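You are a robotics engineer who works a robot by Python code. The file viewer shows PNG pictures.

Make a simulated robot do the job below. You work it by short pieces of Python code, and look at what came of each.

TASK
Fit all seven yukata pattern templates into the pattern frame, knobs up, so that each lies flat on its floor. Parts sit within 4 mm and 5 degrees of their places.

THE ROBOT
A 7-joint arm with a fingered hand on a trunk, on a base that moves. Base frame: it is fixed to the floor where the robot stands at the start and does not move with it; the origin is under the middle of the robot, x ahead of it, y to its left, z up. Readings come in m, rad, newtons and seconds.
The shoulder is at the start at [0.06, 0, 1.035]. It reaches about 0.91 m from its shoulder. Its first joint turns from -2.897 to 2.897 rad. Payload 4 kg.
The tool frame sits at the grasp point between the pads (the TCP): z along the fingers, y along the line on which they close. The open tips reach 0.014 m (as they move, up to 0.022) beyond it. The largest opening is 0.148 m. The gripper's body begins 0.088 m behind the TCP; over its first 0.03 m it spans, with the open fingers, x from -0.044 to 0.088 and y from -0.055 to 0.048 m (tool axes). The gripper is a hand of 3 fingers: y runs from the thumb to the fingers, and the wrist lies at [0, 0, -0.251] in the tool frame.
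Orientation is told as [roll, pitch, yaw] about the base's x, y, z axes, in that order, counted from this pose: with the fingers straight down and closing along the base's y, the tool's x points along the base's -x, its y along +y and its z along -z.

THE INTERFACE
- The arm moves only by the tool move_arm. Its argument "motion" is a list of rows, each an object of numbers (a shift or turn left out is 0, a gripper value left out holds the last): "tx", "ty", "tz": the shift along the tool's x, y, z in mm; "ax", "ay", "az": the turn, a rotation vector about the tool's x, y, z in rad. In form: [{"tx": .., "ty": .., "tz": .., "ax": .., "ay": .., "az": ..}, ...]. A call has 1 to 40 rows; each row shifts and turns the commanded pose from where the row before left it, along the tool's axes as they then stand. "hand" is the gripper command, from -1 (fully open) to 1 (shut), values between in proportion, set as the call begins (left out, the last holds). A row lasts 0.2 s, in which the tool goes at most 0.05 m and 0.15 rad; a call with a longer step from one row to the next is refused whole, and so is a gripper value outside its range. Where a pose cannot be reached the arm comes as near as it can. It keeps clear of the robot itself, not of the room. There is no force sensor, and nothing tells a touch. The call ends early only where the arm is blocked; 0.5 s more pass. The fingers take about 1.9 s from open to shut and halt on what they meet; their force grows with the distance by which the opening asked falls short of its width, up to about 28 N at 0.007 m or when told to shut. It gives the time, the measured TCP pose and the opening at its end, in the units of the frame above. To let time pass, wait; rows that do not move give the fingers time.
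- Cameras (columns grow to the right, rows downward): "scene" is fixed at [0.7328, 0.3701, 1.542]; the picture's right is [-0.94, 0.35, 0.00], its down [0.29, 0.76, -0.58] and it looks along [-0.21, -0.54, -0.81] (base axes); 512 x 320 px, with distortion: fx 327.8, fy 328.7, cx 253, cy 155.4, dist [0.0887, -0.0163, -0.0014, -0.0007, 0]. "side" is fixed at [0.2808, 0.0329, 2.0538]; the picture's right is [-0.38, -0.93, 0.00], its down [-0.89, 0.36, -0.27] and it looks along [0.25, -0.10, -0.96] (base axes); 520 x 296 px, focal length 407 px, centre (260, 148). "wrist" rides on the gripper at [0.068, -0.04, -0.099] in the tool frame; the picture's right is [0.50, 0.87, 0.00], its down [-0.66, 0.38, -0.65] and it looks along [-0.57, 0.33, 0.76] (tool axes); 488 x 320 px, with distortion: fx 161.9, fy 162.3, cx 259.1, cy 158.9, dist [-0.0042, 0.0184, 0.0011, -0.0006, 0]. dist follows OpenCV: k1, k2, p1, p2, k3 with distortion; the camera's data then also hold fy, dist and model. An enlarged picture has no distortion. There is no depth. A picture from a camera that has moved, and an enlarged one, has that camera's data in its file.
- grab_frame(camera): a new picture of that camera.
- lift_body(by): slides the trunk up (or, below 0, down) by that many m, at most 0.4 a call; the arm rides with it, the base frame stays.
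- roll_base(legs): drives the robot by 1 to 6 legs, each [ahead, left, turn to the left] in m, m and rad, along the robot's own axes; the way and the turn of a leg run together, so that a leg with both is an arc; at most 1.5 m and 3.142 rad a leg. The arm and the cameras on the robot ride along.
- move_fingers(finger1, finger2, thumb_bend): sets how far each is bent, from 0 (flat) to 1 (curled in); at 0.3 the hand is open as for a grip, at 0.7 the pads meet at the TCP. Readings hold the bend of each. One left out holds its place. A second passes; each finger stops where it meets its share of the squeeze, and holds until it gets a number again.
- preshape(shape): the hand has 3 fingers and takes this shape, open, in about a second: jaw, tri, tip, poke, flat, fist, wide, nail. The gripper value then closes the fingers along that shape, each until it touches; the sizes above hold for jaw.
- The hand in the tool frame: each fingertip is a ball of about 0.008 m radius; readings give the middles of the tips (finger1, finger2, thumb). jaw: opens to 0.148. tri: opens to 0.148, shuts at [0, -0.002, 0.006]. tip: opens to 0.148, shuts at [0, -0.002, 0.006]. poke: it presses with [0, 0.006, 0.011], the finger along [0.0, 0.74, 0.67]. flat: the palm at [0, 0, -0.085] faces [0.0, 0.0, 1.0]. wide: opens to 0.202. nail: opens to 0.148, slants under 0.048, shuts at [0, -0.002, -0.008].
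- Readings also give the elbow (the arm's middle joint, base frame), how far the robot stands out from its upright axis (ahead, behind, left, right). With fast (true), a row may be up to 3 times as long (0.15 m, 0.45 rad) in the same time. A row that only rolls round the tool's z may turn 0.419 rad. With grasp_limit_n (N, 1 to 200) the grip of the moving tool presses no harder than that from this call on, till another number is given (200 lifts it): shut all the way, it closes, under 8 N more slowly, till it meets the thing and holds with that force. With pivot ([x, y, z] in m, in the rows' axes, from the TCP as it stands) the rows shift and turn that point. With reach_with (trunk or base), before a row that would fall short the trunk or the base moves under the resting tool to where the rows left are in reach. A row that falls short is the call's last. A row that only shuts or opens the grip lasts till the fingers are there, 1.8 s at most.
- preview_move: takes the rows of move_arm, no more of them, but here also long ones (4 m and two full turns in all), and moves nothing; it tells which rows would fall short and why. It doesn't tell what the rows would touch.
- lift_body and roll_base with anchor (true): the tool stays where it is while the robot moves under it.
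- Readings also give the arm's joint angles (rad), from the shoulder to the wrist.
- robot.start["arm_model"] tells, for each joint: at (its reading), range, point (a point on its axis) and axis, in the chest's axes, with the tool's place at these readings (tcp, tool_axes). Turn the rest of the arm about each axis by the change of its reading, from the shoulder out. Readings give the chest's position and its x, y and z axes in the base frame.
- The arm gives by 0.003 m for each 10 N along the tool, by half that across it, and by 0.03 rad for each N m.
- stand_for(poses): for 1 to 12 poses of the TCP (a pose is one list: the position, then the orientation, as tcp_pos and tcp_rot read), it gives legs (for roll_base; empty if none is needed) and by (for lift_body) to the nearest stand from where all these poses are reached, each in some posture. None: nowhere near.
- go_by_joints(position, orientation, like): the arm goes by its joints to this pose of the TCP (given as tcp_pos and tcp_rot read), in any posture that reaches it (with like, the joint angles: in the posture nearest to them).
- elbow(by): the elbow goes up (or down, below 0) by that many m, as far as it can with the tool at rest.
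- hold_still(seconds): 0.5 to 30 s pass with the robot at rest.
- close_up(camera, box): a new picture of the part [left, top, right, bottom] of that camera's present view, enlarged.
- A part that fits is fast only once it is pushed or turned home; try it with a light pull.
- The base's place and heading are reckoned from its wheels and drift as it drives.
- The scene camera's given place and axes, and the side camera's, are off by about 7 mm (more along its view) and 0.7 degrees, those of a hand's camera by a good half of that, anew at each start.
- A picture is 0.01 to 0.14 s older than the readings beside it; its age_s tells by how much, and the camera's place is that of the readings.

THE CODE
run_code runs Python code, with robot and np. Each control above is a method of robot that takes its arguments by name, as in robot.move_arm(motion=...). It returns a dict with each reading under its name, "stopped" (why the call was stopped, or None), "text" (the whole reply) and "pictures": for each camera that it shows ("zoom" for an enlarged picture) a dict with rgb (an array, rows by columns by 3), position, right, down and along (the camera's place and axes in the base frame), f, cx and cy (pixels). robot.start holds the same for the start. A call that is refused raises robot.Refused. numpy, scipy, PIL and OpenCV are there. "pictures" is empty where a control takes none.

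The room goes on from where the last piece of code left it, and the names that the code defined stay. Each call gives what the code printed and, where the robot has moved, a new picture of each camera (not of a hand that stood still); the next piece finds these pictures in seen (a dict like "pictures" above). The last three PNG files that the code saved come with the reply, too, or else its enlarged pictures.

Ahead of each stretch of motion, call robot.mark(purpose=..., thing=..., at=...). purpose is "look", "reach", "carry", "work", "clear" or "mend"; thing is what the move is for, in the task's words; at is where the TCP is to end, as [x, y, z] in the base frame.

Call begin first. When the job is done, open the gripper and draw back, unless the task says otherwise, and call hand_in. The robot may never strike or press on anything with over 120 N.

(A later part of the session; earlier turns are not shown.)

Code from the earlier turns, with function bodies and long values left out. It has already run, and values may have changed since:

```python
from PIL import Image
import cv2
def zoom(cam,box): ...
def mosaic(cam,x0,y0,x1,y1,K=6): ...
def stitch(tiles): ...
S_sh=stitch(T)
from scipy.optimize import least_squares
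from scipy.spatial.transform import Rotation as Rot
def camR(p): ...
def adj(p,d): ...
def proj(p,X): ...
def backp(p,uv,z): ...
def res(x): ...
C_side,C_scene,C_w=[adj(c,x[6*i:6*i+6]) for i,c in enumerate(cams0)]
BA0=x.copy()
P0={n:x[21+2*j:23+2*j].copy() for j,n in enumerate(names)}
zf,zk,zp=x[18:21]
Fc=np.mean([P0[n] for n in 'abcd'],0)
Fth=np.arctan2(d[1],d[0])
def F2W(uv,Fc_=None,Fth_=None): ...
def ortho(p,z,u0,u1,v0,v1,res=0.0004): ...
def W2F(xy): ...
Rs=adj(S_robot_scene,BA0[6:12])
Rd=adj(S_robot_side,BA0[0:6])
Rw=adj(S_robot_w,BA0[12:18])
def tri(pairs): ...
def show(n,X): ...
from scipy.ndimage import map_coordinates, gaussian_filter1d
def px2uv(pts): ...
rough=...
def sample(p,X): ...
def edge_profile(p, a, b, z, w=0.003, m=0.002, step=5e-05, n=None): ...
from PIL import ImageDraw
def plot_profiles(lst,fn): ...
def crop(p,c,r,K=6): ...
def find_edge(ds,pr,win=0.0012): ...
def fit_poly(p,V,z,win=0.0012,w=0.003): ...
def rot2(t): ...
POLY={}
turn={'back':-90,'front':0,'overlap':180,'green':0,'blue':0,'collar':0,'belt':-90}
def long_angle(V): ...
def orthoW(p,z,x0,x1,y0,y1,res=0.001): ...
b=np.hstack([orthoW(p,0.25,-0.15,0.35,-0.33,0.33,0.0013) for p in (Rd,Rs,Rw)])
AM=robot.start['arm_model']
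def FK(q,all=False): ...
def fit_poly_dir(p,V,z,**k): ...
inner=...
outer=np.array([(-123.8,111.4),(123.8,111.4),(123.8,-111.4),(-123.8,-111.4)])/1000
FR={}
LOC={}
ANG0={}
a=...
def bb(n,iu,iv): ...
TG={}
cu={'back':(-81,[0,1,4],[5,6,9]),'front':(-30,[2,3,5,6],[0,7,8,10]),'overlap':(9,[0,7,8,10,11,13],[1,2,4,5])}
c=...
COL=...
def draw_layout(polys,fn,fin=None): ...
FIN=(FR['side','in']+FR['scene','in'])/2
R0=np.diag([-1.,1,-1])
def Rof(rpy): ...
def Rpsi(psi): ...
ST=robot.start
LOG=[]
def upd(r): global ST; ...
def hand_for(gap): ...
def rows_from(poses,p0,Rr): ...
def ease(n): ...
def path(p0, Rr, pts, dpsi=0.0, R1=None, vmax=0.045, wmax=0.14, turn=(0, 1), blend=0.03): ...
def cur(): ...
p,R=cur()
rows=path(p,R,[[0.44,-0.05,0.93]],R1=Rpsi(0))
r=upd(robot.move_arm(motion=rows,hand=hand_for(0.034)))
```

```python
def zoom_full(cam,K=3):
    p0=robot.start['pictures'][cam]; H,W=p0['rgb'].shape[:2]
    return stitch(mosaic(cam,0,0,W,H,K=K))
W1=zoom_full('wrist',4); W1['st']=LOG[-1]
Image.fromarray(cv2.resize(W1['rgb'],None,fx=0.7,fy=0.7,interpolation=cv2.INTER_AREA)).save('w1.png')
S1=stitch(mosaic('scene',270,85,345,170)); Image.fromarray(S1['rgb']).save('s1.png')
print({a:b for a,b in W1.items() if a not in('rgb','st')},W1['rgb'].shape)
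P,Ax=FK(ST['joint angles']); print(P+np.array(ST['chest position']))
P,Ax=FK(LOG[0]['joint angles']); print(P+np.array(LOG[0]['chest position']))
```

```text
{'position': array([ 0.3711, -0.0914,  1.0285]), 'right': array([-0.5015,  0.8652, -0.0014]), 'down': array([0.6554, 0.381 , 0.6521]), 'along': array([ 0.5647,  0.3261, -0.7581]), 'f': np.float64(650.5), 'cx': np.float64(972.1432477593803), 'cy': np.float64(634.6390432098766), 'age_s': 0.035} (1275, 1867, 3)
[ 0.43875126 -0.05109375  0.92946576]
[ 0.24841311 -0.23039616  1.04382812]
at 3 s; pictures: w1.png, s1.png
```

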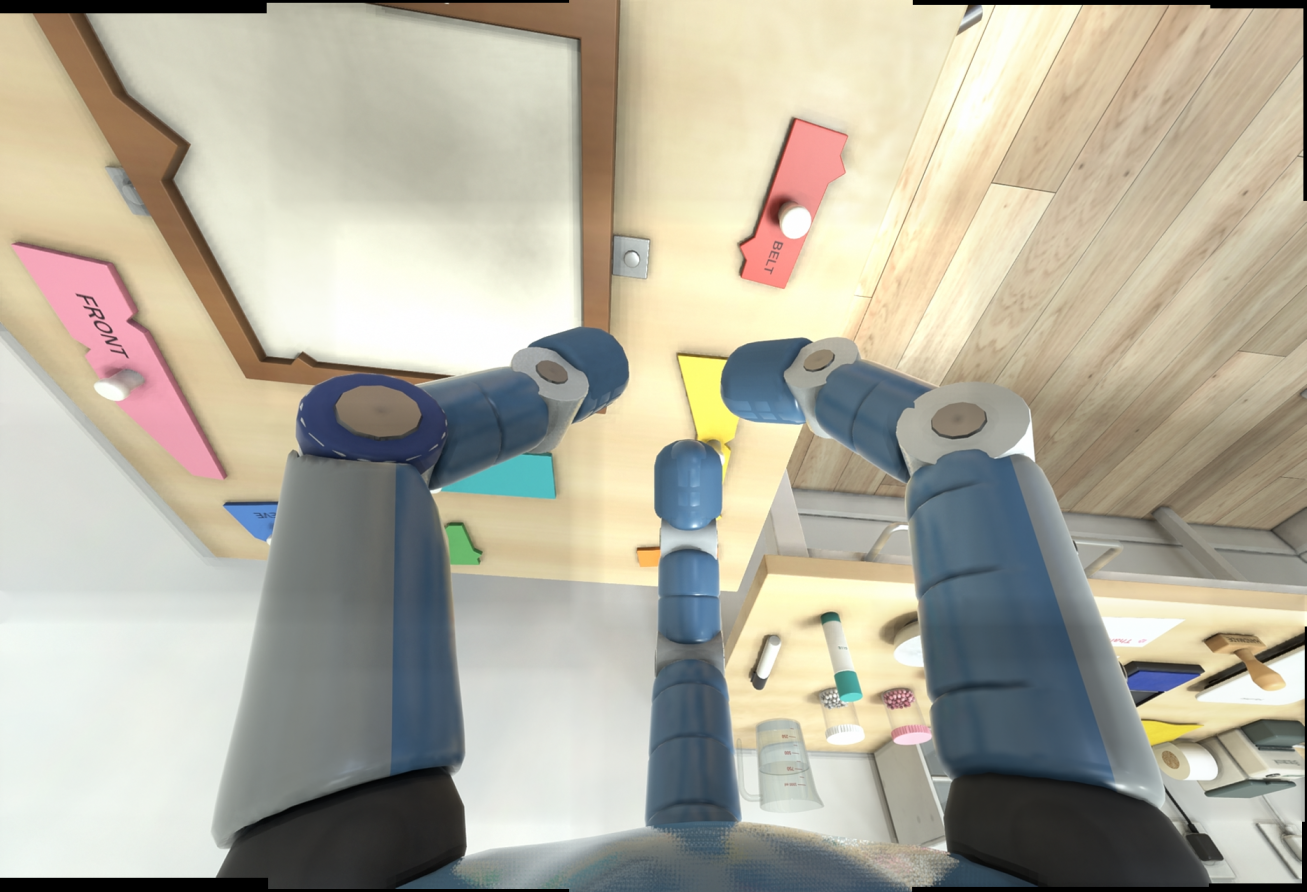

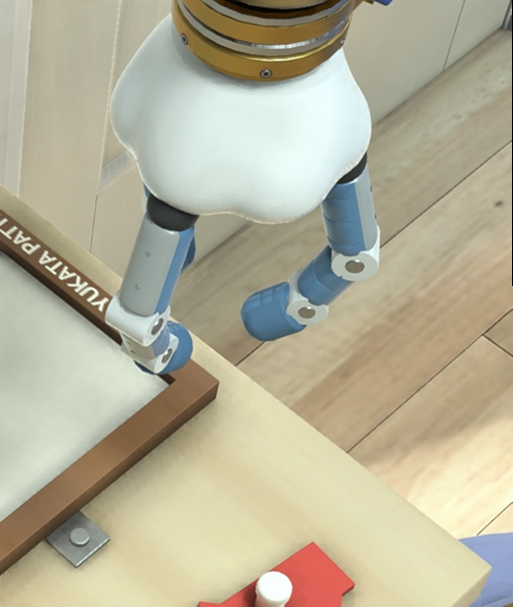

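```python
r=robot.grab_frame(camera='wrist'); print(r['text']); print(r.keys())
S1d=stitch(mosaic('side',225,150,320,230)); Image.fromarray(S1d['rgb']).save('d1.png')
S1=stitch(mosaic('scene',270,85,345,170)); Image.fromarray(cv2.resize(S1['rgb'][150:420,80:420],None,fx=3,fy=3,interpolation=cv2.INTER_CUBIC)).save('s1.png')
Z=zoom('wrist',[190,90,330,200]); Image.fromarray(cv2.resize(Z['rgb'],None,fx=2,fy=2,interpolation=cv2.INTER_CUBIC)).save('z1.png'); print({a:b for a,b in Z.items() if a!='rgb'})
```

```text
taken
dict_keys(['stopped', 'text', 'taken', 'pictures'])
{'position': array([ 0.3711, -0.0914,  1.0285]), 'right': array([-0.5015,  0.8652, -0.0014]), 'down': array([0.6554, 0.381 , 0.6521]), 'along': array([ 0.5647,  0.3261, -0.7581]), 'f': 473.2, 'cx': 241.1, 'cy': 201.1, 'age_s': 0.035}
at 3 s; pictures: d1.png, s1.png, z1.png
```

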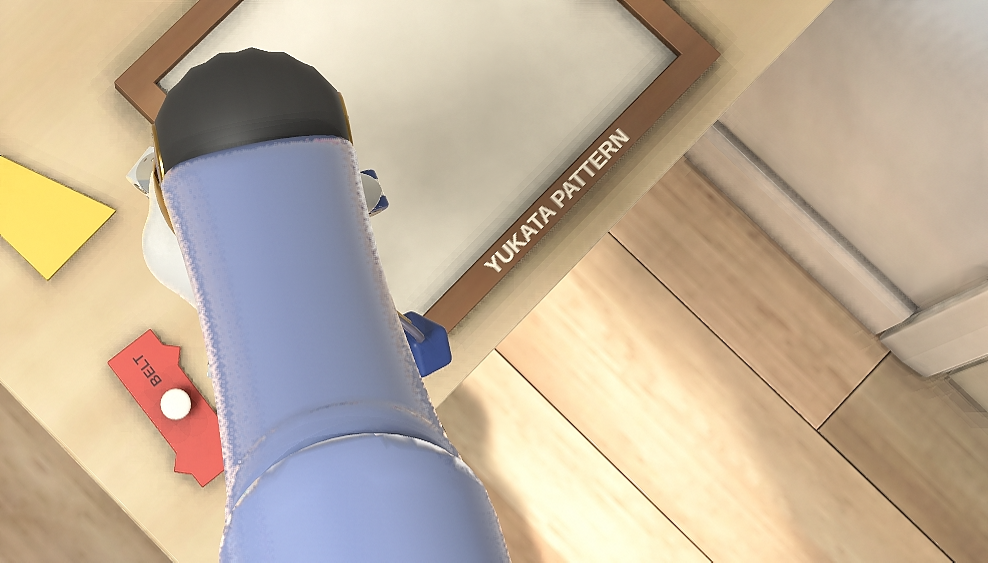

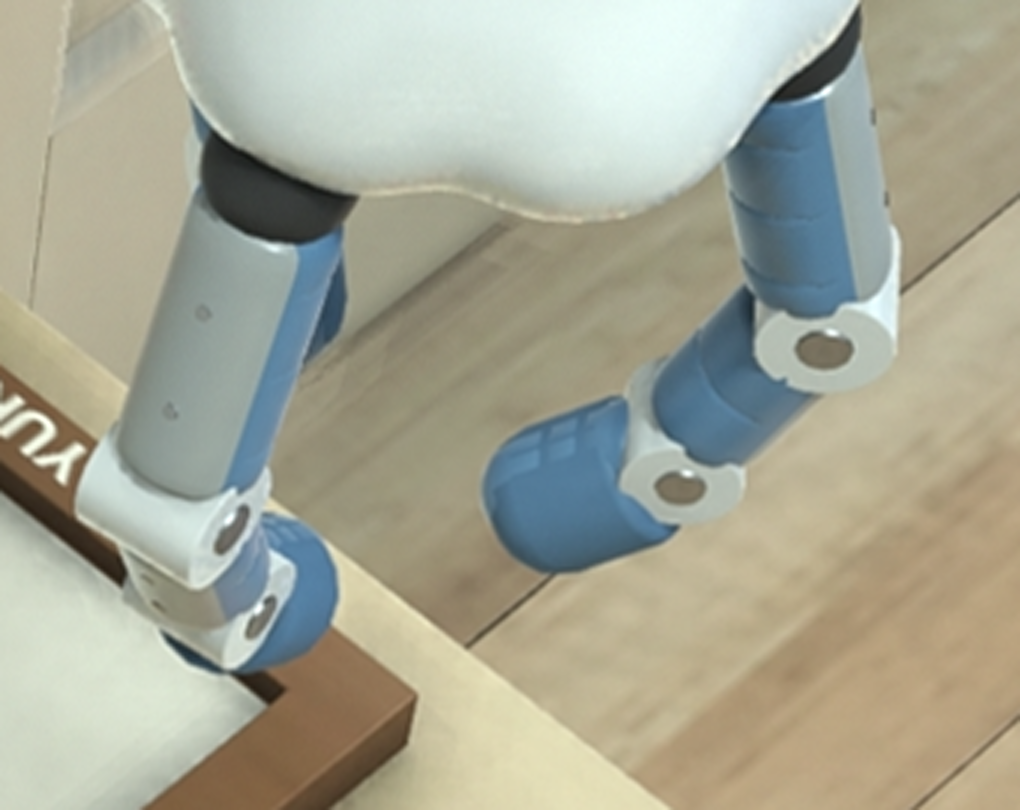

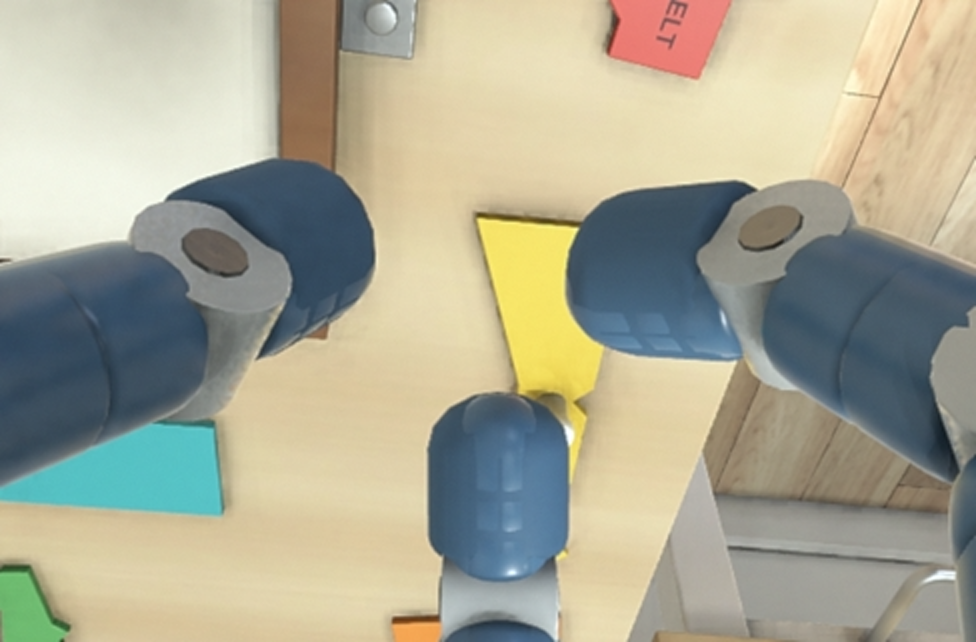

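```python
def overlay_tips(p,st,K=1,r=0.008):
    im=cv2.resize(p['rgb'],None,fx=K,fy=K,interpolation=cv2.INTER_CUBIC).copy(); R=Rof(st['tcp_rot'])
    for t in st['fingertips']+[[0,0,0]]:
        X=np.array(st['tcp_pos'])+R@np.array(t); uv=(proj(p,X)[0]+0.5)*K-0.5; dd=(X-p['position'])@p['along']
        cv2.circle(im,(int(uv[0]),int(uv[1])),int(r*p['f']/dd*K) if any(t) else 2,(255,0,0),1)
    return im
Image.fromarray(overlay_tips(Z,ST,2)).save('z1.png')
Image.fromarray(overlay_tips(adj(S1,BA0[6:12]),ST,3)[450:1260,240:1260]).save('s1.png')
Image.fromarray(overlay_tips(adj(S_sh,BA0[6:12]),robot.start,2)[:700,:1100]).save('s0.png')
```

```text
at 3 s; pictures: z1.png, s1.png, s0.png
```

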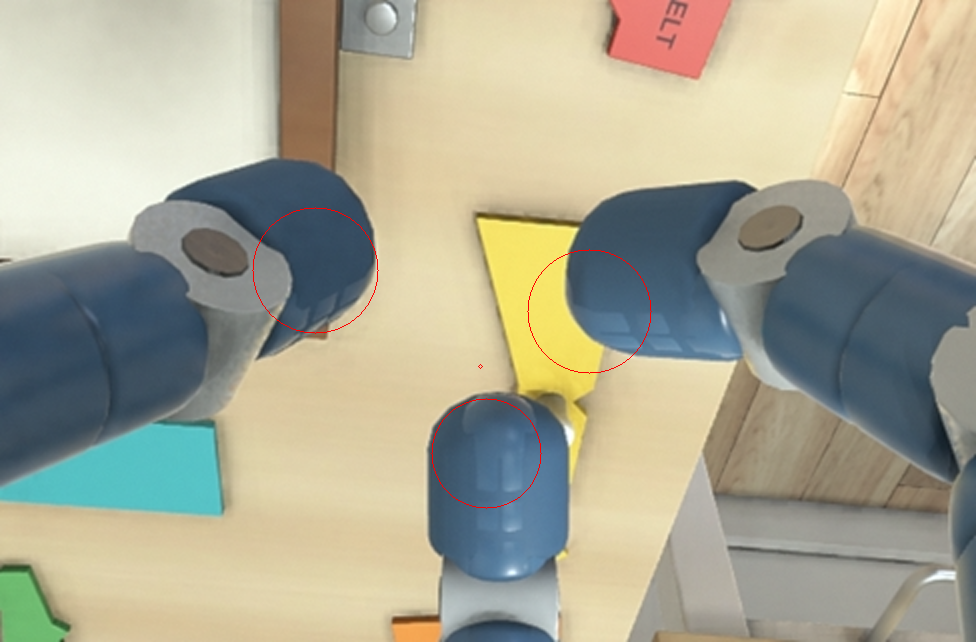

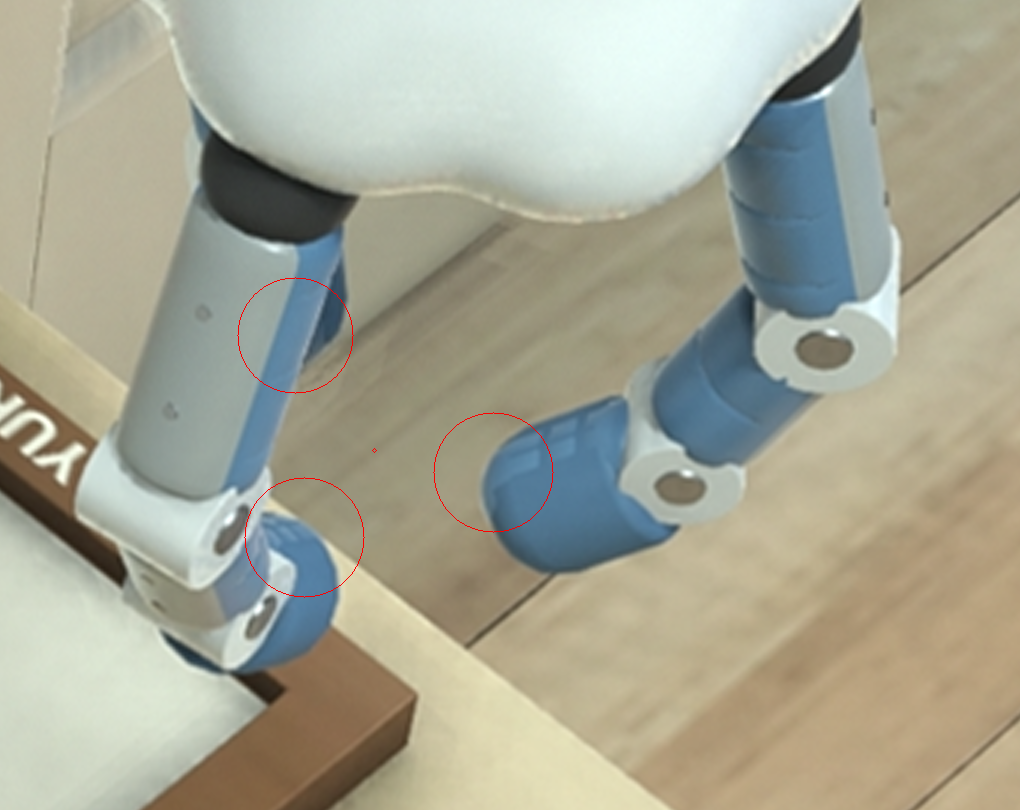

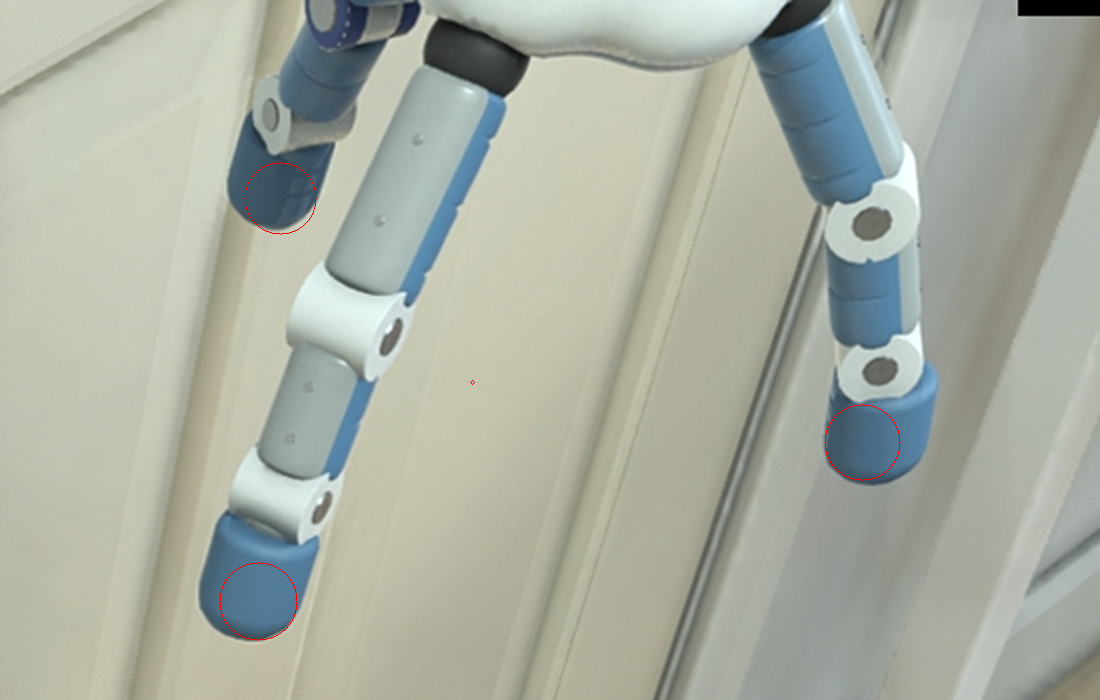

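```python
def leg_to(st,xy,th):
    x,y,h=st['robot x, y, heading']; d=rot2(-h)@(np.array(xy)-[x,y]); t=th-h
    Vm=np.eye(2) if abs(t)<1e-6 else np.array([[np.sin(t),-(1-np.cos(t))],[1-np.cos(t),np.sin(t)]])/t
    a=np.linalg.solve(Vm,d); return [float(a[0]),float(a[1]),float(t)]
leg=leg_to(ST,F2W([-0.05,-0.415])[0],Fth); print(leg,F2W([-0.05,-0.415]))
r=upd(robot.roll_base(legs=[leg])); print(r['text']); print(W2F(r['robot x, y, heading'][:2]))
```

```text
[0.06129896664545033, -0.32504870894785065, 0.3886554526598015] [[ 0.12023697 -0.30538612]]
t 5.7 pos [0.5445, -0.1959, 0.9287] rot [0.0, 0.0, 0.371] gap 0.0345 stopped None q [-0.033, 0.311, -0.192, 2.091, 0.086, 0.747, -1.784] chest [0.1178, -0.3067, 1.0836]
clock: 5.7
tcp_pos: [0.5445, -0.1959, 0.9287]
tcp_rot: [0.0, 0.0, 0.371]
finger_gap: 0.0345
shape: jaw
bend: [0.61, 0.61, 0.6]
fingertips: [[0.0218, 0.0128, 0.0064], [-0.0214, 0.013, 0.0066], [-0.0008, -0.0251, 0.0057]]
joint angles: [-0.033, 0.311, -0.192, 2.091, 0.086, 0.747, -1.784]
elbow: [0.3019, -0.2396, 1.3925]
trunk travel left (down, up): [-0.518, 0.072]
robot x, y, heading: [0.1176, -0.3119, 0.371]
stands out: [0.5, 0.32, 0.317, 0.306]
chest position: [0.1178, -0.3067, 1.0836]
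chest axes: [[0.9317, 0.3632, 0.0], [-0.3632, 0.9317, -0.0004], [-0.0002, 0.0004, 1.0]]
[[-0.04496629 -0.41990367]]
at 6 s; pictures: scene, wrist, side
```

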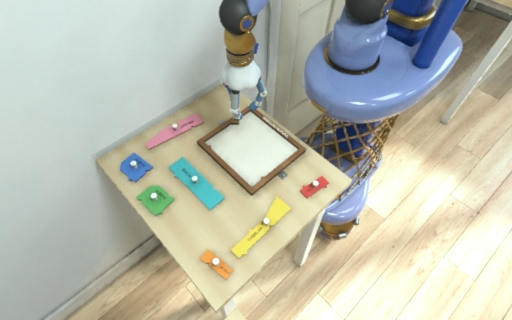

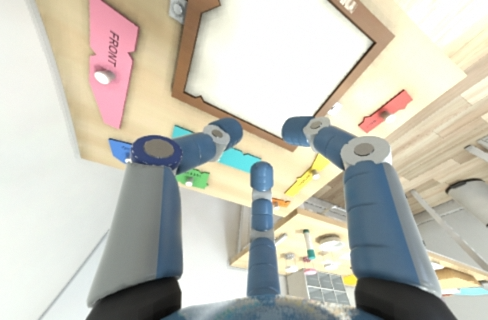

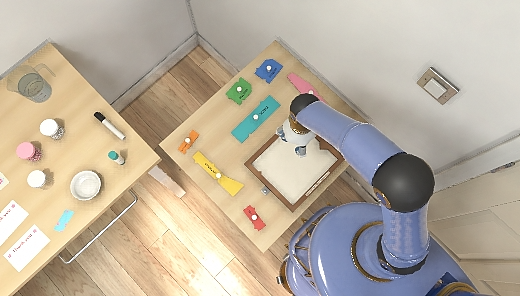

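```python
def offset_poly(V,d): # V clockwise; d>0 outward
    V=np.array(V,float); out=[]
    for i in range(len(V)):
        a,b,c=V[i-1],V[i],V[(i+1)%len(V)]
        t1=(b-a)/np.linalg.norm(b-a); t2=(c-b)/np.linalg.norm(c-b); n1=np.array([-t1[1],t1[0]]); n2=np.array([-t2[1],t2[0]])
        out.append(b+d*(n1+n2)/(1+n1@n2))
    return np.array(out)
def centroid(V):
    x,y=V.T; x1,y1=np.roll(x,-1),np.roll(y,-1); c=x*y1-x1*y; return np.array([((x+x1)*c).sum(),((y+y1)*c).sum()])/(3*c.sum())
NOM={'back':[(-54,96),(-54,-49),(-47,-56),(-54,-63),(-54,-96),(-108,-96),(-108,47),(-101,54),(-108,61),(-108,96)],
'front':[(-54,96),(-30,96),(-6,24),(-6,-19),(-13,-26),(-6,-33),(-6,-96),(-54,-96),(-54,-63),(-47,-56),(-54,-49)],
'overlap':[(24,-96),(-6,-96),(-6,-33),(-13,-26),(-6,-19),(-6,24),(-30,96),(24,96),(24,25),(17,18),(24,11),(24,-67),(31,-74),(24,-81)],
'green':[(24,36),(83,36),(90,29),(97,36),(108,36),(108,-12),(90,-30),(51,-30),(44,-23),(37,-30),(24,-30),(24,11),(17,18),(24,25)],
'blue':[(24,-30),(37,-30),(44,-23),(51,-30),(90,-30),(108,-48),(108,-96),(24,-96),(24,-81),(31,-74),(24,-67)],
'collar':[(24,96),(75,96),(82,89),(89,96),(108,96),(108,66),(47,66),(40,73),(33,66),(24,66)],
'belt':[(108,66),(108,36),(97,36),(90,29),(83,36),(24,36),(24,66),(33,66),(40,73),(47,66)]}
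HOME={};SH={}
for n,V in NOM.items():
    V=np.array(V)/1000; HOME[n]=centroid(V); SH[n]=offset_poly(V,-0.0005)-HOME[n]; print(n,(HOME[n]*1000).round(2),(TG[n]*1000).round(1))
fin=np.array([(-108,96),(-108,61),(-101,54),(-108,47),(-108,-96),(108,-96),(108,-48),(90,-30),(108,-12),(108,96),(89,96),(82,89),(75,96)])/1000
FINI=offset_poly(fin,-0.0005); FOUT=np.array([(-123.5,111.5),(123.5,111.5),(123.5,-111.5),(-123.5,-111.5)])/1000
print((FINI*1000).round(1).tolist())
# table coordinates (u,v,z)
RT=Rot.from_rotvec([0,0,Fth-np.pi/2]).as_matrix(); tT=np.r_[Fc,0]
def mkcam(p,R,t):
    q=dict(p); q['position']=np.array(t,float); q['right'],q['down'],q['along']=R.T; return q
def toT(p,RT_=None,tT_=None):
    RT_=RT if RT_ is None else RT_; tT_=tT if tT_ is None else tT_
    return mkcam(p,RT_.T@camR(p),RT_.T@(p['position']-tT_))
def edge_pts(V,step=0.002,m=0.0018):
    P=[];T=[];I=[]
    for i in range(len(V)):
        a,b=V[i],V[(i+1)%len(V)]; L=np.linalg.norm(b-a); t=(b-a)/L
        for s in np.linspace(m,L-m,max(3,int((L-2*m)/step)+1)): P.append(a+s*t);T.append(t);I.append(i)
    return np.c_[np.array(P),np.zeros(len(P))],np.c_[np.array(T),np.zeros(len(P))],np.array(I)
EP={n:edge_pts(SH[n]) for n in SH}; EP['fin']=edge_pts(FINI); EP['fout']=edge_pts(FOUT,0.003)
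HUE={'back':(165,200),'front':(325,360),'overlap':(42,66),'green':(95,140),'blue':(203,226),'collar':(18,40),'belt':(-12,12),'fin':(12,40),'fout':(12,40)}
SAT={'back':.25,'front':.12,'overlap':.33,'green':.22,'blue':.35,'collar':.4,'belt':.3,'fin':.33,'fout':.33}
def is_col(n,c):
    hsv=cv2.cvtColor(np.clip(c,0,255).astype(np.float32).reshape(-1,1,3)/255,cv2.COLOR_RGB2HSV)[:,0]; h=hsv[:,0]; lo,hi=HUE[n]
    ok=((h-lo)%360<=(hi-lo))&(hsv[:,1]>SAT[n])
    if n=='blue': ok&=hsv[:,2]>0.5
    if n in('fin','fout'): ok&=hsv[:,2]<0.85
    return ok
def poseRt(q): # u,v,z,yaw,tilt about u,tilt about v
    return Rot.from_rotvec([q[4],q[5],0]).as_matrix()@Rot.from_rotvec([0,0,q[3]]).as_matrix(),np.array(q[:3])
def measure(p,n,q,W=6.0,thr=4.0):
    P,T,I=EP[n]; R,t=poseRt(q); X=P@R.T+t; Tw=T@R.T; Nw=np.c_[-T[:,1],T[:,0],T[:,2]]@R.T
    front=(X-p['position'])@p['along']>0.02
    uv=proj(p,X); tt=proj(p,X+Tw*0.0005)-uv; tt/=np.linalg.norm(tt,axis=1)[:,None]; nn=np.c_[-tt[:,1],tt[:,0]]
    nn*=np.sign(np.sum(nn*(proj(p,X+Nw*0.0005)-uv),1))[:,None]
    H_,W_=p['rgb'].shape[:2]; ok=front&(uv[:,0]>W+8)&(uv[:,0]<W_-W-8)&(uv[:,1]>W+8)&(uv[:,1]<H_-W-8)
    ds=np.arange(-W-3,W+3.01,0.25); al=np.array([-1.5,0,1.5])
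    G=(uv[:,None,None,:]+ds[None,:,None,None]*nn[:,None,None,:]+al[None,None,:,None]*tt[:,None,None,:]).astype(np.float32)
    G=np.clip(np.nan_to_num(G),-10,10000)
    col=np.stack([map_coordinates(p['rgb'][...,c],[G[...,1],G[...,0]],order=1,output=np.float32,mode='constant') for c in range(3)],-1).mean(2)
    g=np.linalg.norm(gaussian_filter1d(col,2.5,axis=1,order=1),axis=2)*4
    out=[]
    inside=is_col(n,col.reshape(-1,3)).reshape(col.shape[:2]); m=np.abs(ds)<=W
    for k in np.where(ok)[0]:
        gk=g[k]; pk=np.where(m[1:-1]&(gk[1:-1]>=gk[:-2])&(gk[1:-1]>=gk[2:])&(gk[1:-1]>max(thr,0.35*gk[m].max())))[0]+1
        pk=[i for i in pk if inside[k,max(0,i-12):i-6].all()]
        if not pk or col[k].sum(1).min()<3: continue
        i=pk[0]; den=gk[i-1]-2*gk[i]+gk[i+1]; d=ds[i]+(0.5*(gk[i-1]-gk[i+1])/den if den else 0)*0.25
        out.append((k,*(uv[k]+d*nn[k]),*nn[k]))
    return np.array(out).reshape(-1,5)
def eres(p,n,q,M):
    if len(M)==0: return np.zeros(0)
    R,t=poseRt(q); return np.sum((proj(p,EP[n][0][M[:,0].astype(int)]@R.T+t)-M[:,1:3])*M[:,3:5],1)
Q={n:np.r_[W2F(P0[n])[0]+rot2(ANG0[n])@(HOME[n]-TG[n]),zp,ANG0[n],0,0] for n in SH}
Q['fin']=Q['fout']=np.array([0.0003,0.0001,zf,0.002,0,0])
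def draw_model(p,Qs,K=1.0,Ms=None):
    im=cv2.resize(p['rgb'],None,fx=K,fy=K,interpolation=cv2.INTER_CUBIC if K>1 else cv2.INTER_AREA).copy()
    for n,q in Qs.items():
        V=FINI if n=='fin' else FOUT if n=='fout' else SH[n]; R,t=poseRt(q); X=np.c_[V,np.zeros(len(V))]@R.T+t
        if ((X-p['position'])@p['along']).min()<0.01: continue
        uv=(proj(p,X)+0.5)*K-0.5
        cv2.polylines(im,[np.round(uv*16).astype(np.int32)],True,(255,0,255),1,cv2.LINE_AA,4)
        if Ms and n in Ms:
            for m in Ms[n]: cv2.circle(im,tuple(np.round(((m[1:3]+0.5)*K-0.5)*16).astype(int)),20,(0,0,0),-1,cv2.LINE_AA,4)
    return im
def fit_cam(p,Qs,Ws=(14,8,4,2.5),verbose=True):
    for W in Ws:
        Ms={n:measure(p,n,q,W) for n,q in Qs.items()}
        f=lambda d:np.concatenate([eres(adj(p,d),n,Qs[n],Ms[n]) for n in Qs])
        s=least_squares(f,np.zeros(6),loss='cauchy',f_scale=max(0.4,W/5),x_scale=0.001); p=adj(p,s.x)
    if verbose: print('n',{n:len(Ms[n]) for n in Ms},'mad',np.median(np.abs(s.fun)).round(2))
    return p,Ms
W2=zoom_full('wrist',4); W2['st']=LOG[-1]
Image.fromarray(draw_model(toT(adj(W2,BA0[12:18])),Q,0.7)).save('w2.png')
Image.fromarray(draw_model(toT(adj(W1,BA0[12:18])),Q,0.7)).save('w1.png')
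```

```text
back [-80.74  -0.52] [-81.4   0.1]
front [-31.67  -7.05] [-30.9  -7.8]
overlap [5.93 8.46] [ 8.1 16.2]
green [64.48  3.96] [64.   3.4]
blue [ 65.08 -63.39] [ 63.9 -64.3]
collar [66.2 81. ] [66.2 80.6]
belt [65.96 51.  ] [66.3 51.2]
[[-108.5, 96.5], [-108.5, 60.8], [-101.7, 54.0], [-108.5, 47.2], [-108.5, -96.5], [108.5, -96.5], [108.5, -47.8], [90.7, -30.0], [108.5, -12.2], [108.5, 96.5], [88.8, 96.5], [82.0, 89.7], [75.2, 96.5]]
at 6 s; pictures: w2.png, w1.png
```

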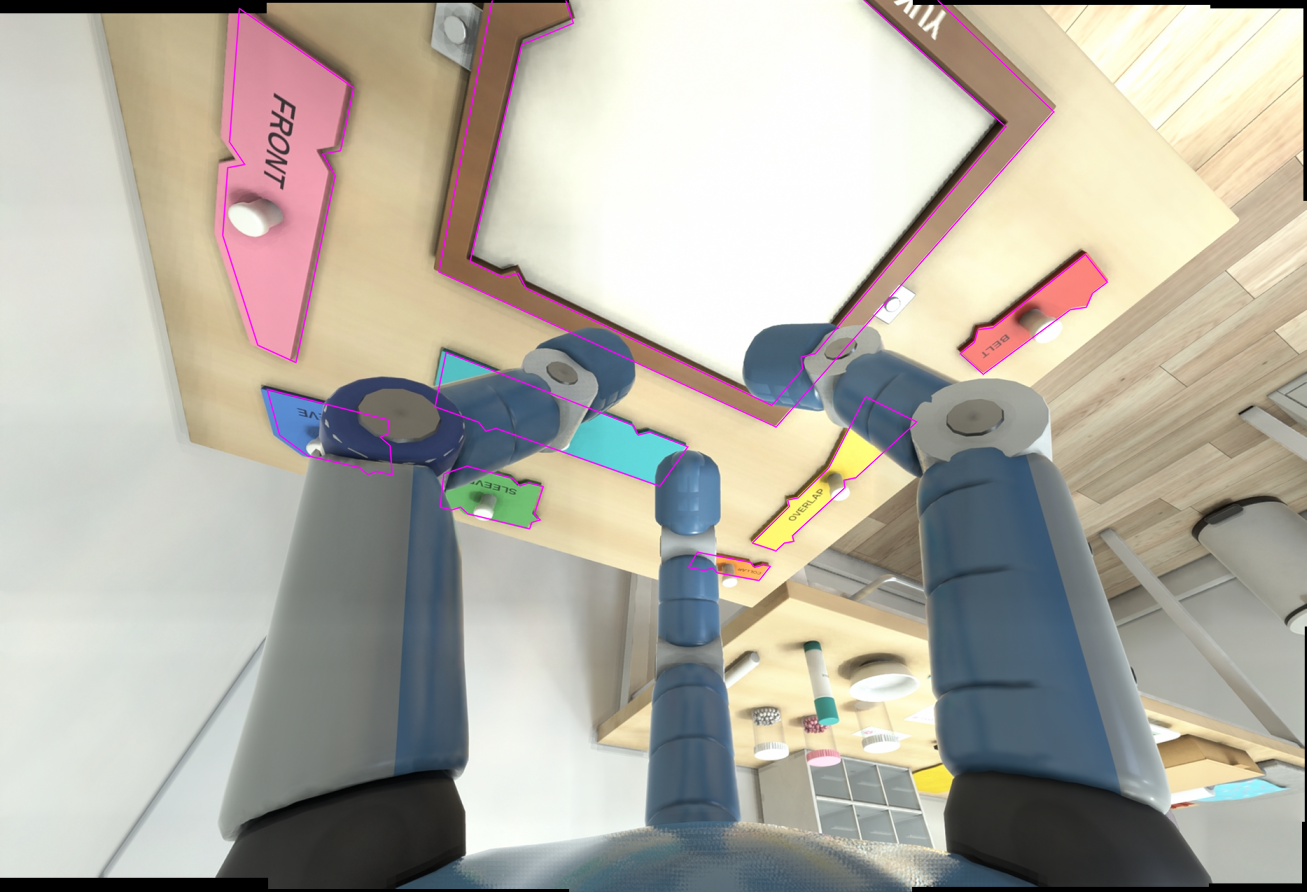

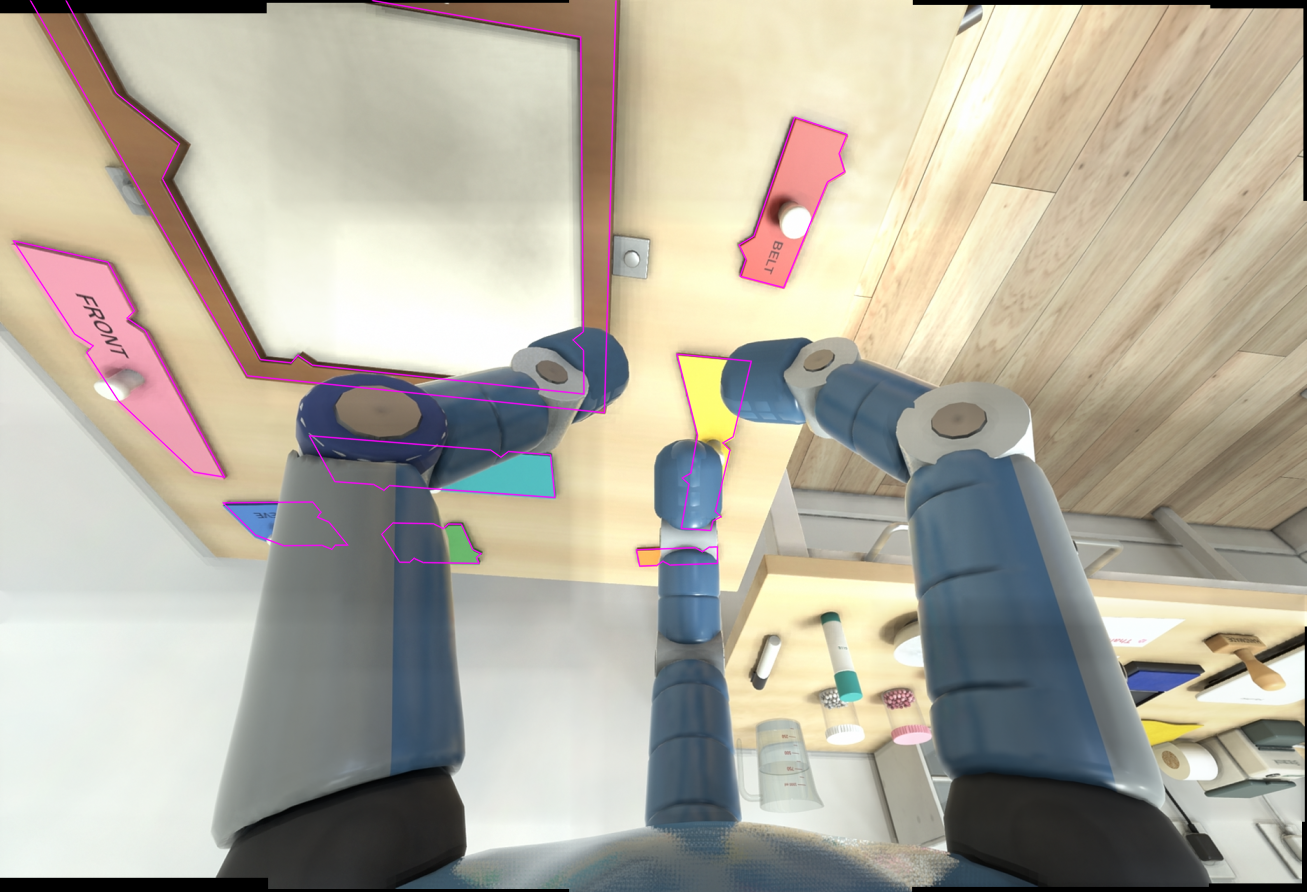

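```python
c2n=toT(adj(W2,BA0[12:18])); c2,M2=fit_cam(c2n,Q,Ws=(16,12,8,4,2.5))
c1n=toT(adj(W1,BA0[12:18])); c1,M1=fit_cam(c1n,Q,Ws=(8,4,2.5))
for a,b in ((c1n,c1),(c2n,c2)):
    print((b['position']-a['position']).round(4),Rot.from_matrix(camR(b)@camR(a).T).as_rotvec().round(4))
dR=camR(c2)@camR(c2n).T
chest=RT.T@(np.array(ST['chest position'])-tT); print('chest odo',chest,'true',c2['position']+dR@(chest-c2n['position']))
Image.fromarray(draw_model(c2,Q,0.7,M2)).save('w2.png')
S=stitch(mosaic('side',250,170,480,296,K=3)); Image.fromarray(S['rgb']).save('d2.png')
S=stitch(mosaic('scene',250,0,470,280,K=3)); Image.fromarray(S['rgb']).save('s2.png')
```

```text
n {'back': 114, 'front': 214, 'overlap': 156, 'green': 79, 'blue': 55, 'collar': 59, 'belt': 98, 'fin': 182, 'fout': 140} mad 0.22
n {'back': 87, 'front': 209, 'overlap': 89, 'green': 55, 'blue': 49, 'collar': 32, 'belt': 102, 'fin': 233, 'fout': 130} mad 0.27
[ 0.0021 -0.0011 -0.0014] [ 0.0019  0.0049 -0.0004]
[-0.0005  0.002  -0.002 ] [-0.0011  0.0041  0.0019]
chest odo [-0.04970483 -0.41775282  1.0836    ] true [-0.04928347 -0.41591168  1.08237309]
at 6 s; pictures: w2.png, d2.png, s2.png
```

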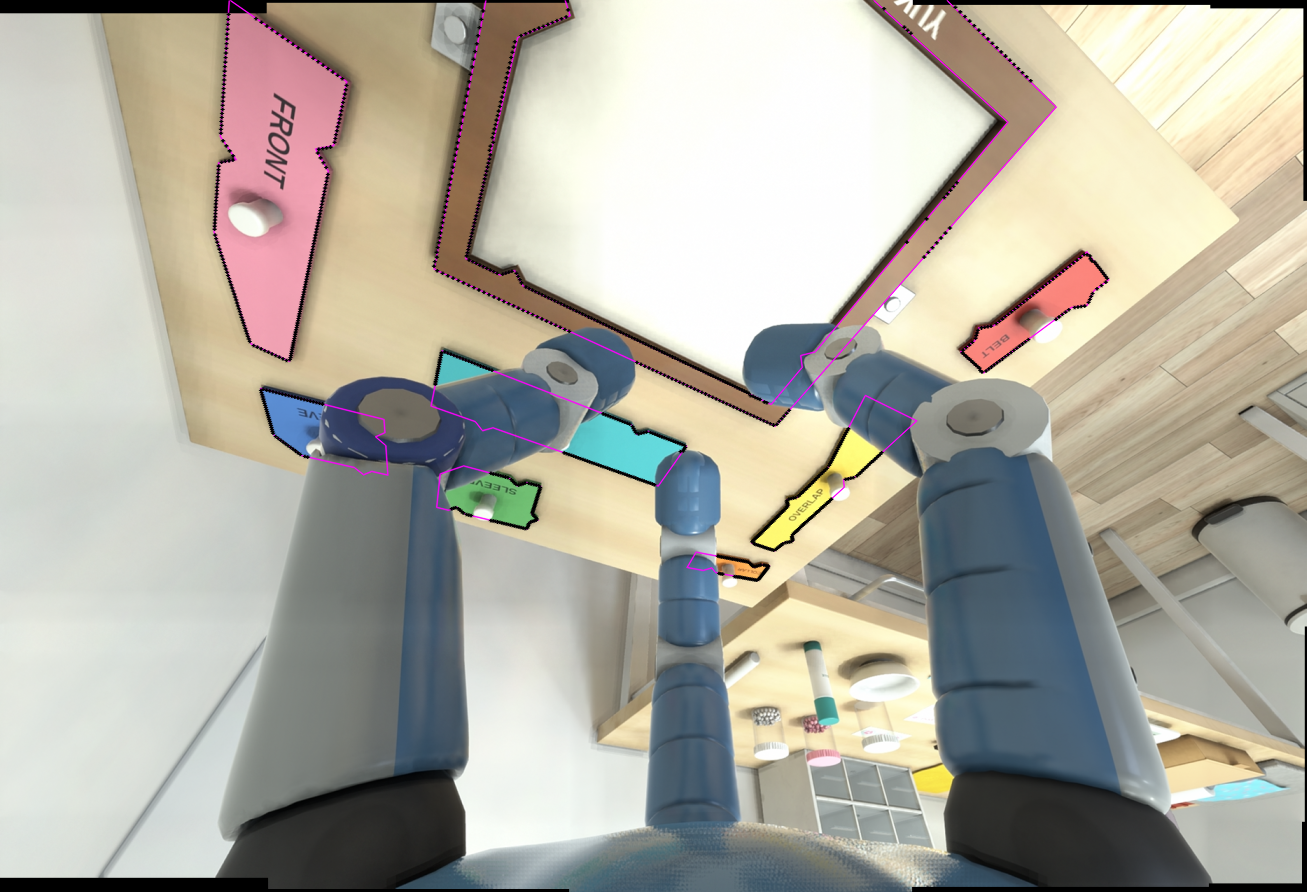

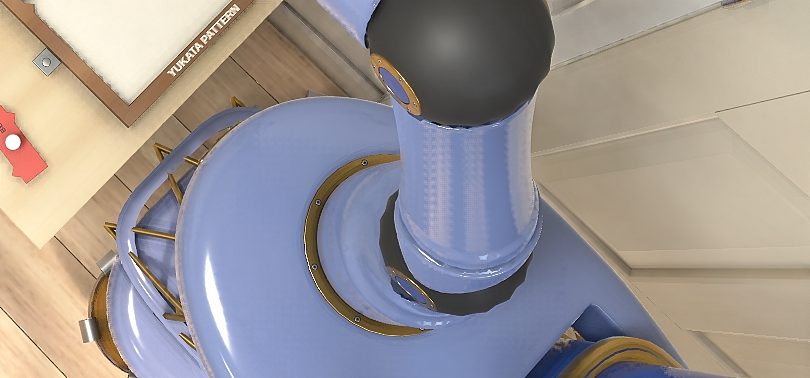

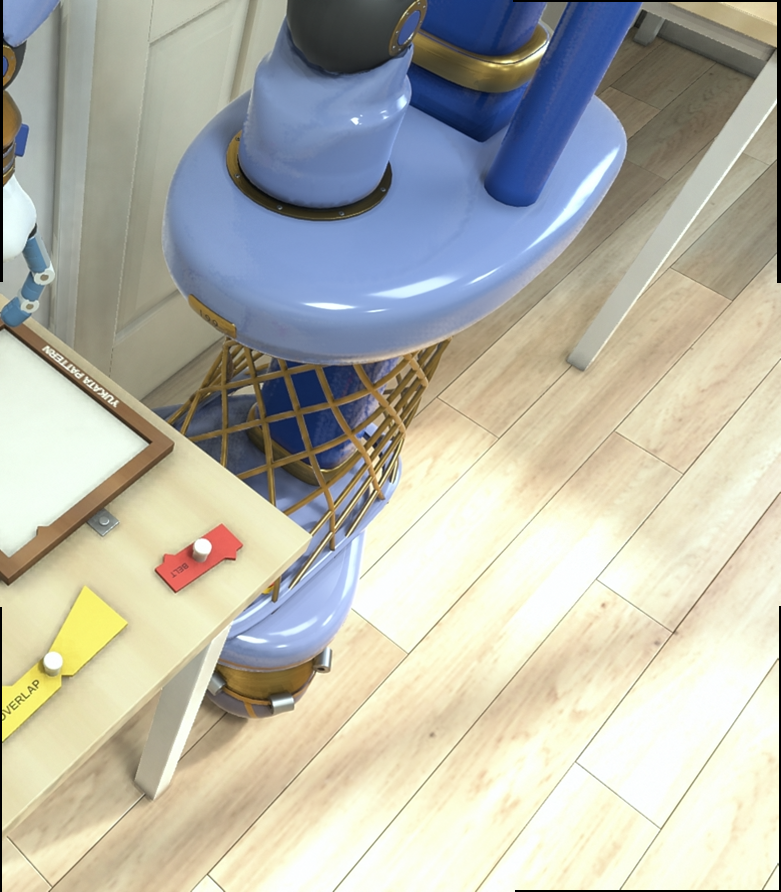

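```python
r=upd(robot.roll_base(legs=[[0.056,-0.008,0.0]])); print(r['text']); print(W2F(r['chest position']))
W3=zoom_full('wrist',4); W3['st']=LOG[-1]
c3n=toT(adj(W3,BA0[12:18])); c3,M3=fit_cam(c3n,Q,Ws=(16,12,8,4,2.5))
print((c3['position']-c3n['position']).round(4),Rot.from_matrix(camR(c3)@camR(c3n).T).as_rotvec().round(4))
Image.fromarray(draw_model(c3,Q,0.7,M3)).save('w3.png')
```

```text
t 7.0 pos [0.6005, -0.1832, 0.9289] rot [0.0, 0.0, 0.371] gap 0.0345 stopped None q [-0.033, 0.311, -0.192, 2.091, 0.086, 0.747, -1.784] chest [0.1718, -0.2934, 1.0824]
clock: 7.0
tcp_pos: [0.6005, -0.1832, 0.9289]
tcp_rot: [0.0, 0.0, 0.371]
finger_gap: 0.0345
shape: jaw
bend: [0.61, 0.61, 0.6]
fingertips: [[0.0218, 0.0128, 0.0064], [-0.0214, 0.013, 0.0066], [-0.0008, -0.0251, 0.0057]]
joint angles: [-0.033, 0.311, -0.192, 2.091, 0.086, 0.747, -1.784]
elbow: [0.356, -0.2282, 1.3942]
trunk travel left (down, up): [-0.518, 0.072]
robot x, y, heading: [0.1757, -0.2958, 0.371]
stands out: [0.5, 0.344, 0.317, 0.311]
chest position: [0.1718, -0.2934, 1.0824]
chest axes: [[0.9318, 0.3629, -0.0002], [-0.3629, 0.9318, -0.0002], [0.0001, 0.0003, 1.0]]
[[-0.04160493 -0.36273208]]
n {'back': 177, 'front': 158, 'overlap': 145, 'green': 59, 'blue': 77, 'collar': 99, 'belt': 98, 'fin': 167, 'fout': 119} mad 0.21
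[-0.0028  0.0018 -0.0016] [-0.0007  0.0052  0.0026]
at 7 s; pictures: scene, wrist, side, w3.png
```

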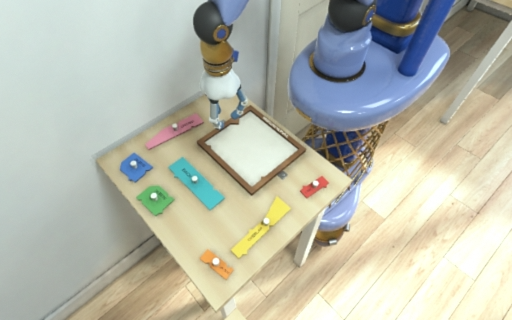

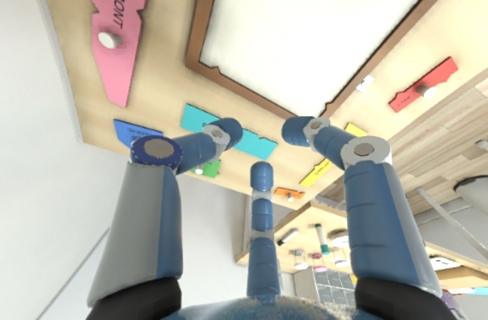

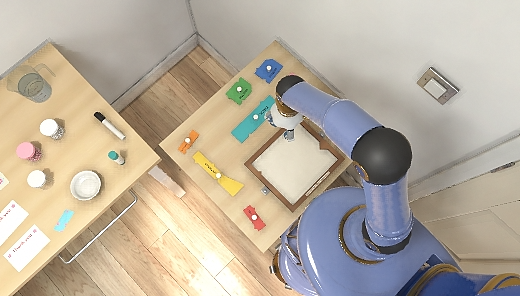

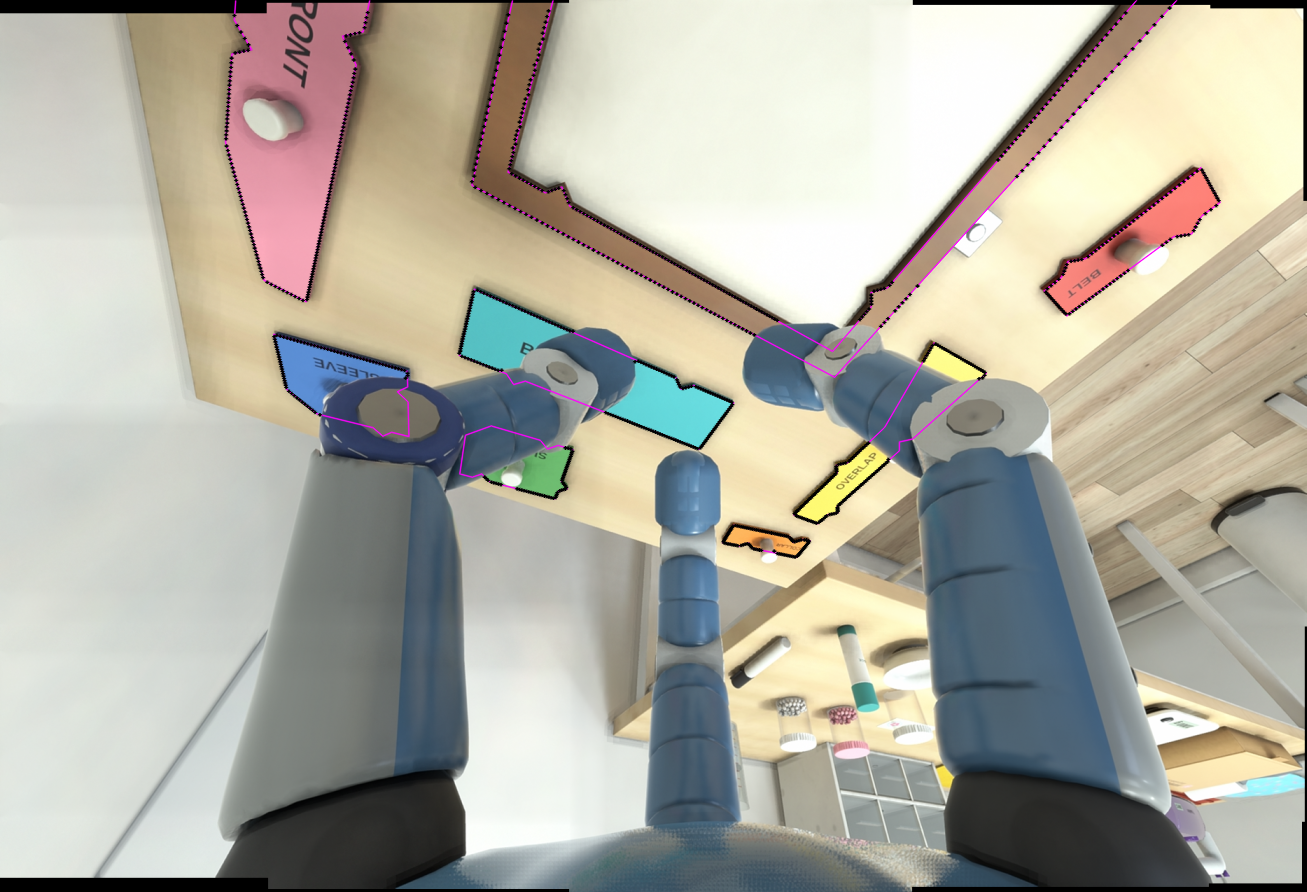

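```python
PN=list(SH)
cams=[toT(C_side),toT(C_scene),toT(C_w),c1,c2,c3]
for it,Wd in enumerate((4,2.5,2.0)):
    MM=[{n:measure(c,n,Q[n],Wd) for n in Q} for c in cams]
    def unpack(x):
        Qn={n:Q[n]+np.r_[x[36+3*i:38+3*i],0,x[38+3*i],0,0] for i,n in enumerate(PN)}
        Qn['fin']=Qn['fout']=np.array([0,0,Q['fin'][2]+x[57],0,0,0])
        return [adj(c,x[6*i:6*i+6]) for i,c in enumerate(cams)],Qn
    def f(x):
        cs,Qn=unpack(x); return np.concatenate([eres(c,n,Qn[n],M[n])-x[58+i] for i,(c,M) in enumerate(zip(cs,MM)) for n in Qn])
    s=least_squares(f,np.zeros(64),loss='cauchy',f_scale=0.4,x_scale=np.r_[np.full(58,0.001),np.ones(6)])
    cams,Q=unpack(s.x); print('mad',np.median(np.abs(s.fun)),'bias',s.x[58:].round(2))
for n in Q: print(n,(Q[n][:3]*1000).round(2),np.degrees(Q[n][3]).round(2))
K_side,K_scene=cams[:2]; c0,c1,c2,c3=cams[2:]
for c,M in zip(cams,MM): print({n:(round(float(np.median(eres(c,n,Q[n],M[n]))),2)) for n in Q if len(M[n])})
def fixcam(p,which): 
    k=K_side if which=='side' else K_scene
    return mkcam(p,camR(k),k['position'])
S3=fixcam(stitch(mosaic('scene',190,75,270,140)),'scene'); D3=fixcam(stitch(mosaic('side',255,100,330,150)),'side')
Image.fromarray(cv2.resize(S3['rgb'][:400,:480],None,fx=2.5,fy=2.5,interpolation=cv2.INTER_CUBIC)).save('s3.png')
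Z3=mkcam(zoom('wrist',[190,95,330,195]),camR(c3),c3['position']); Image.fromarray(cv2.resize(Z3['rgb'],None,fx=2.5,fy=2.5,interpolation=cv2.INTER_CUBIC)).save('z3.png')
Image.fromarray(cv2.resize(D3['rgb'][:300,:480],None,fx=2.5,fy=2.5,interpolation=cv2.INTER_CUBIC)).save('d3.png')
```

```text
mad 0.16266867859038714 bias [ 0.06 -0.15 -0.12 -0.15 -0.14 -0.11]
mad 0.1630108110604604 bias [ 0.07 -0.15 -0.12 -0.15 -0.13 -0.1 ]
mad 0.1624146464807679 bias [ 0.06 -0.15 -0.12 -0.14 -0.13 -0.1 ]
back [ 16.81 198.42 745.01] 91.1
front [211.63 128.65 745.01] -7.88
overlap [-208.63  147.9   745.01] -178.71
green [ 47.98 310.15 745.01] 5.86
blue [176.36 295.12 745.01] 8.27
collar [-201.62  298.76  745.01] 10.83
belt [-222.67  -36.84  745.01] 83.01
fin [  0.     0.   755.11] 0.0
fout [  0.     0.   755.11] 0.0
{'back': -0.01, 'front': 0.16, 'overlap': 0.12, 'green': -0.01, 'blue': -0.04, 'collar': 0.09, 'belt': 0.68, 'fin': 0.06, 'fout': -0.1}
{'back': -0.04, 'front': -0.11, 'overlap': -0.02, 'green': -0.05, 'blue': -0.06, 'collar': -0.05, 'belt': -0.22, 'fin': -0.3, 'fout': -0.41}
{'back': 0.03, 'front': 0.05, 'overlap': -0.1, 'green': 0.01, 'blue': -0.0, 'collar': -0.07, 'belt': -0.03, 'fin': -0.27, 'fout': -0.3}
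{'back': 0.02, 'front': -0.2, 'overlap': -0.28, 'green': -0.07, 'blue': 0.02, 'collar': 0.11, 'belt': 0.06, 'fin': -0.32, 'fout': -0.34}
{'back': 0.0, 'front': -0.09, 'overlap': -0.15, 'green': -0.05, 'blue': -0.08, 'collar': -0.09, 'belt': 0.01, 'fin': -0.28, 'fout': -0.56}
{'back': 0.04, 'front': -0.13, 'overlap': -0.17, 'green': -0.07, 'blue': -0.09, 'collar': -0.08, 'belt': 0.04, 'fin': -0.17, 'fout': -0.74}
at 7 s; pictures: s3.png, z3.png, d3.png
```

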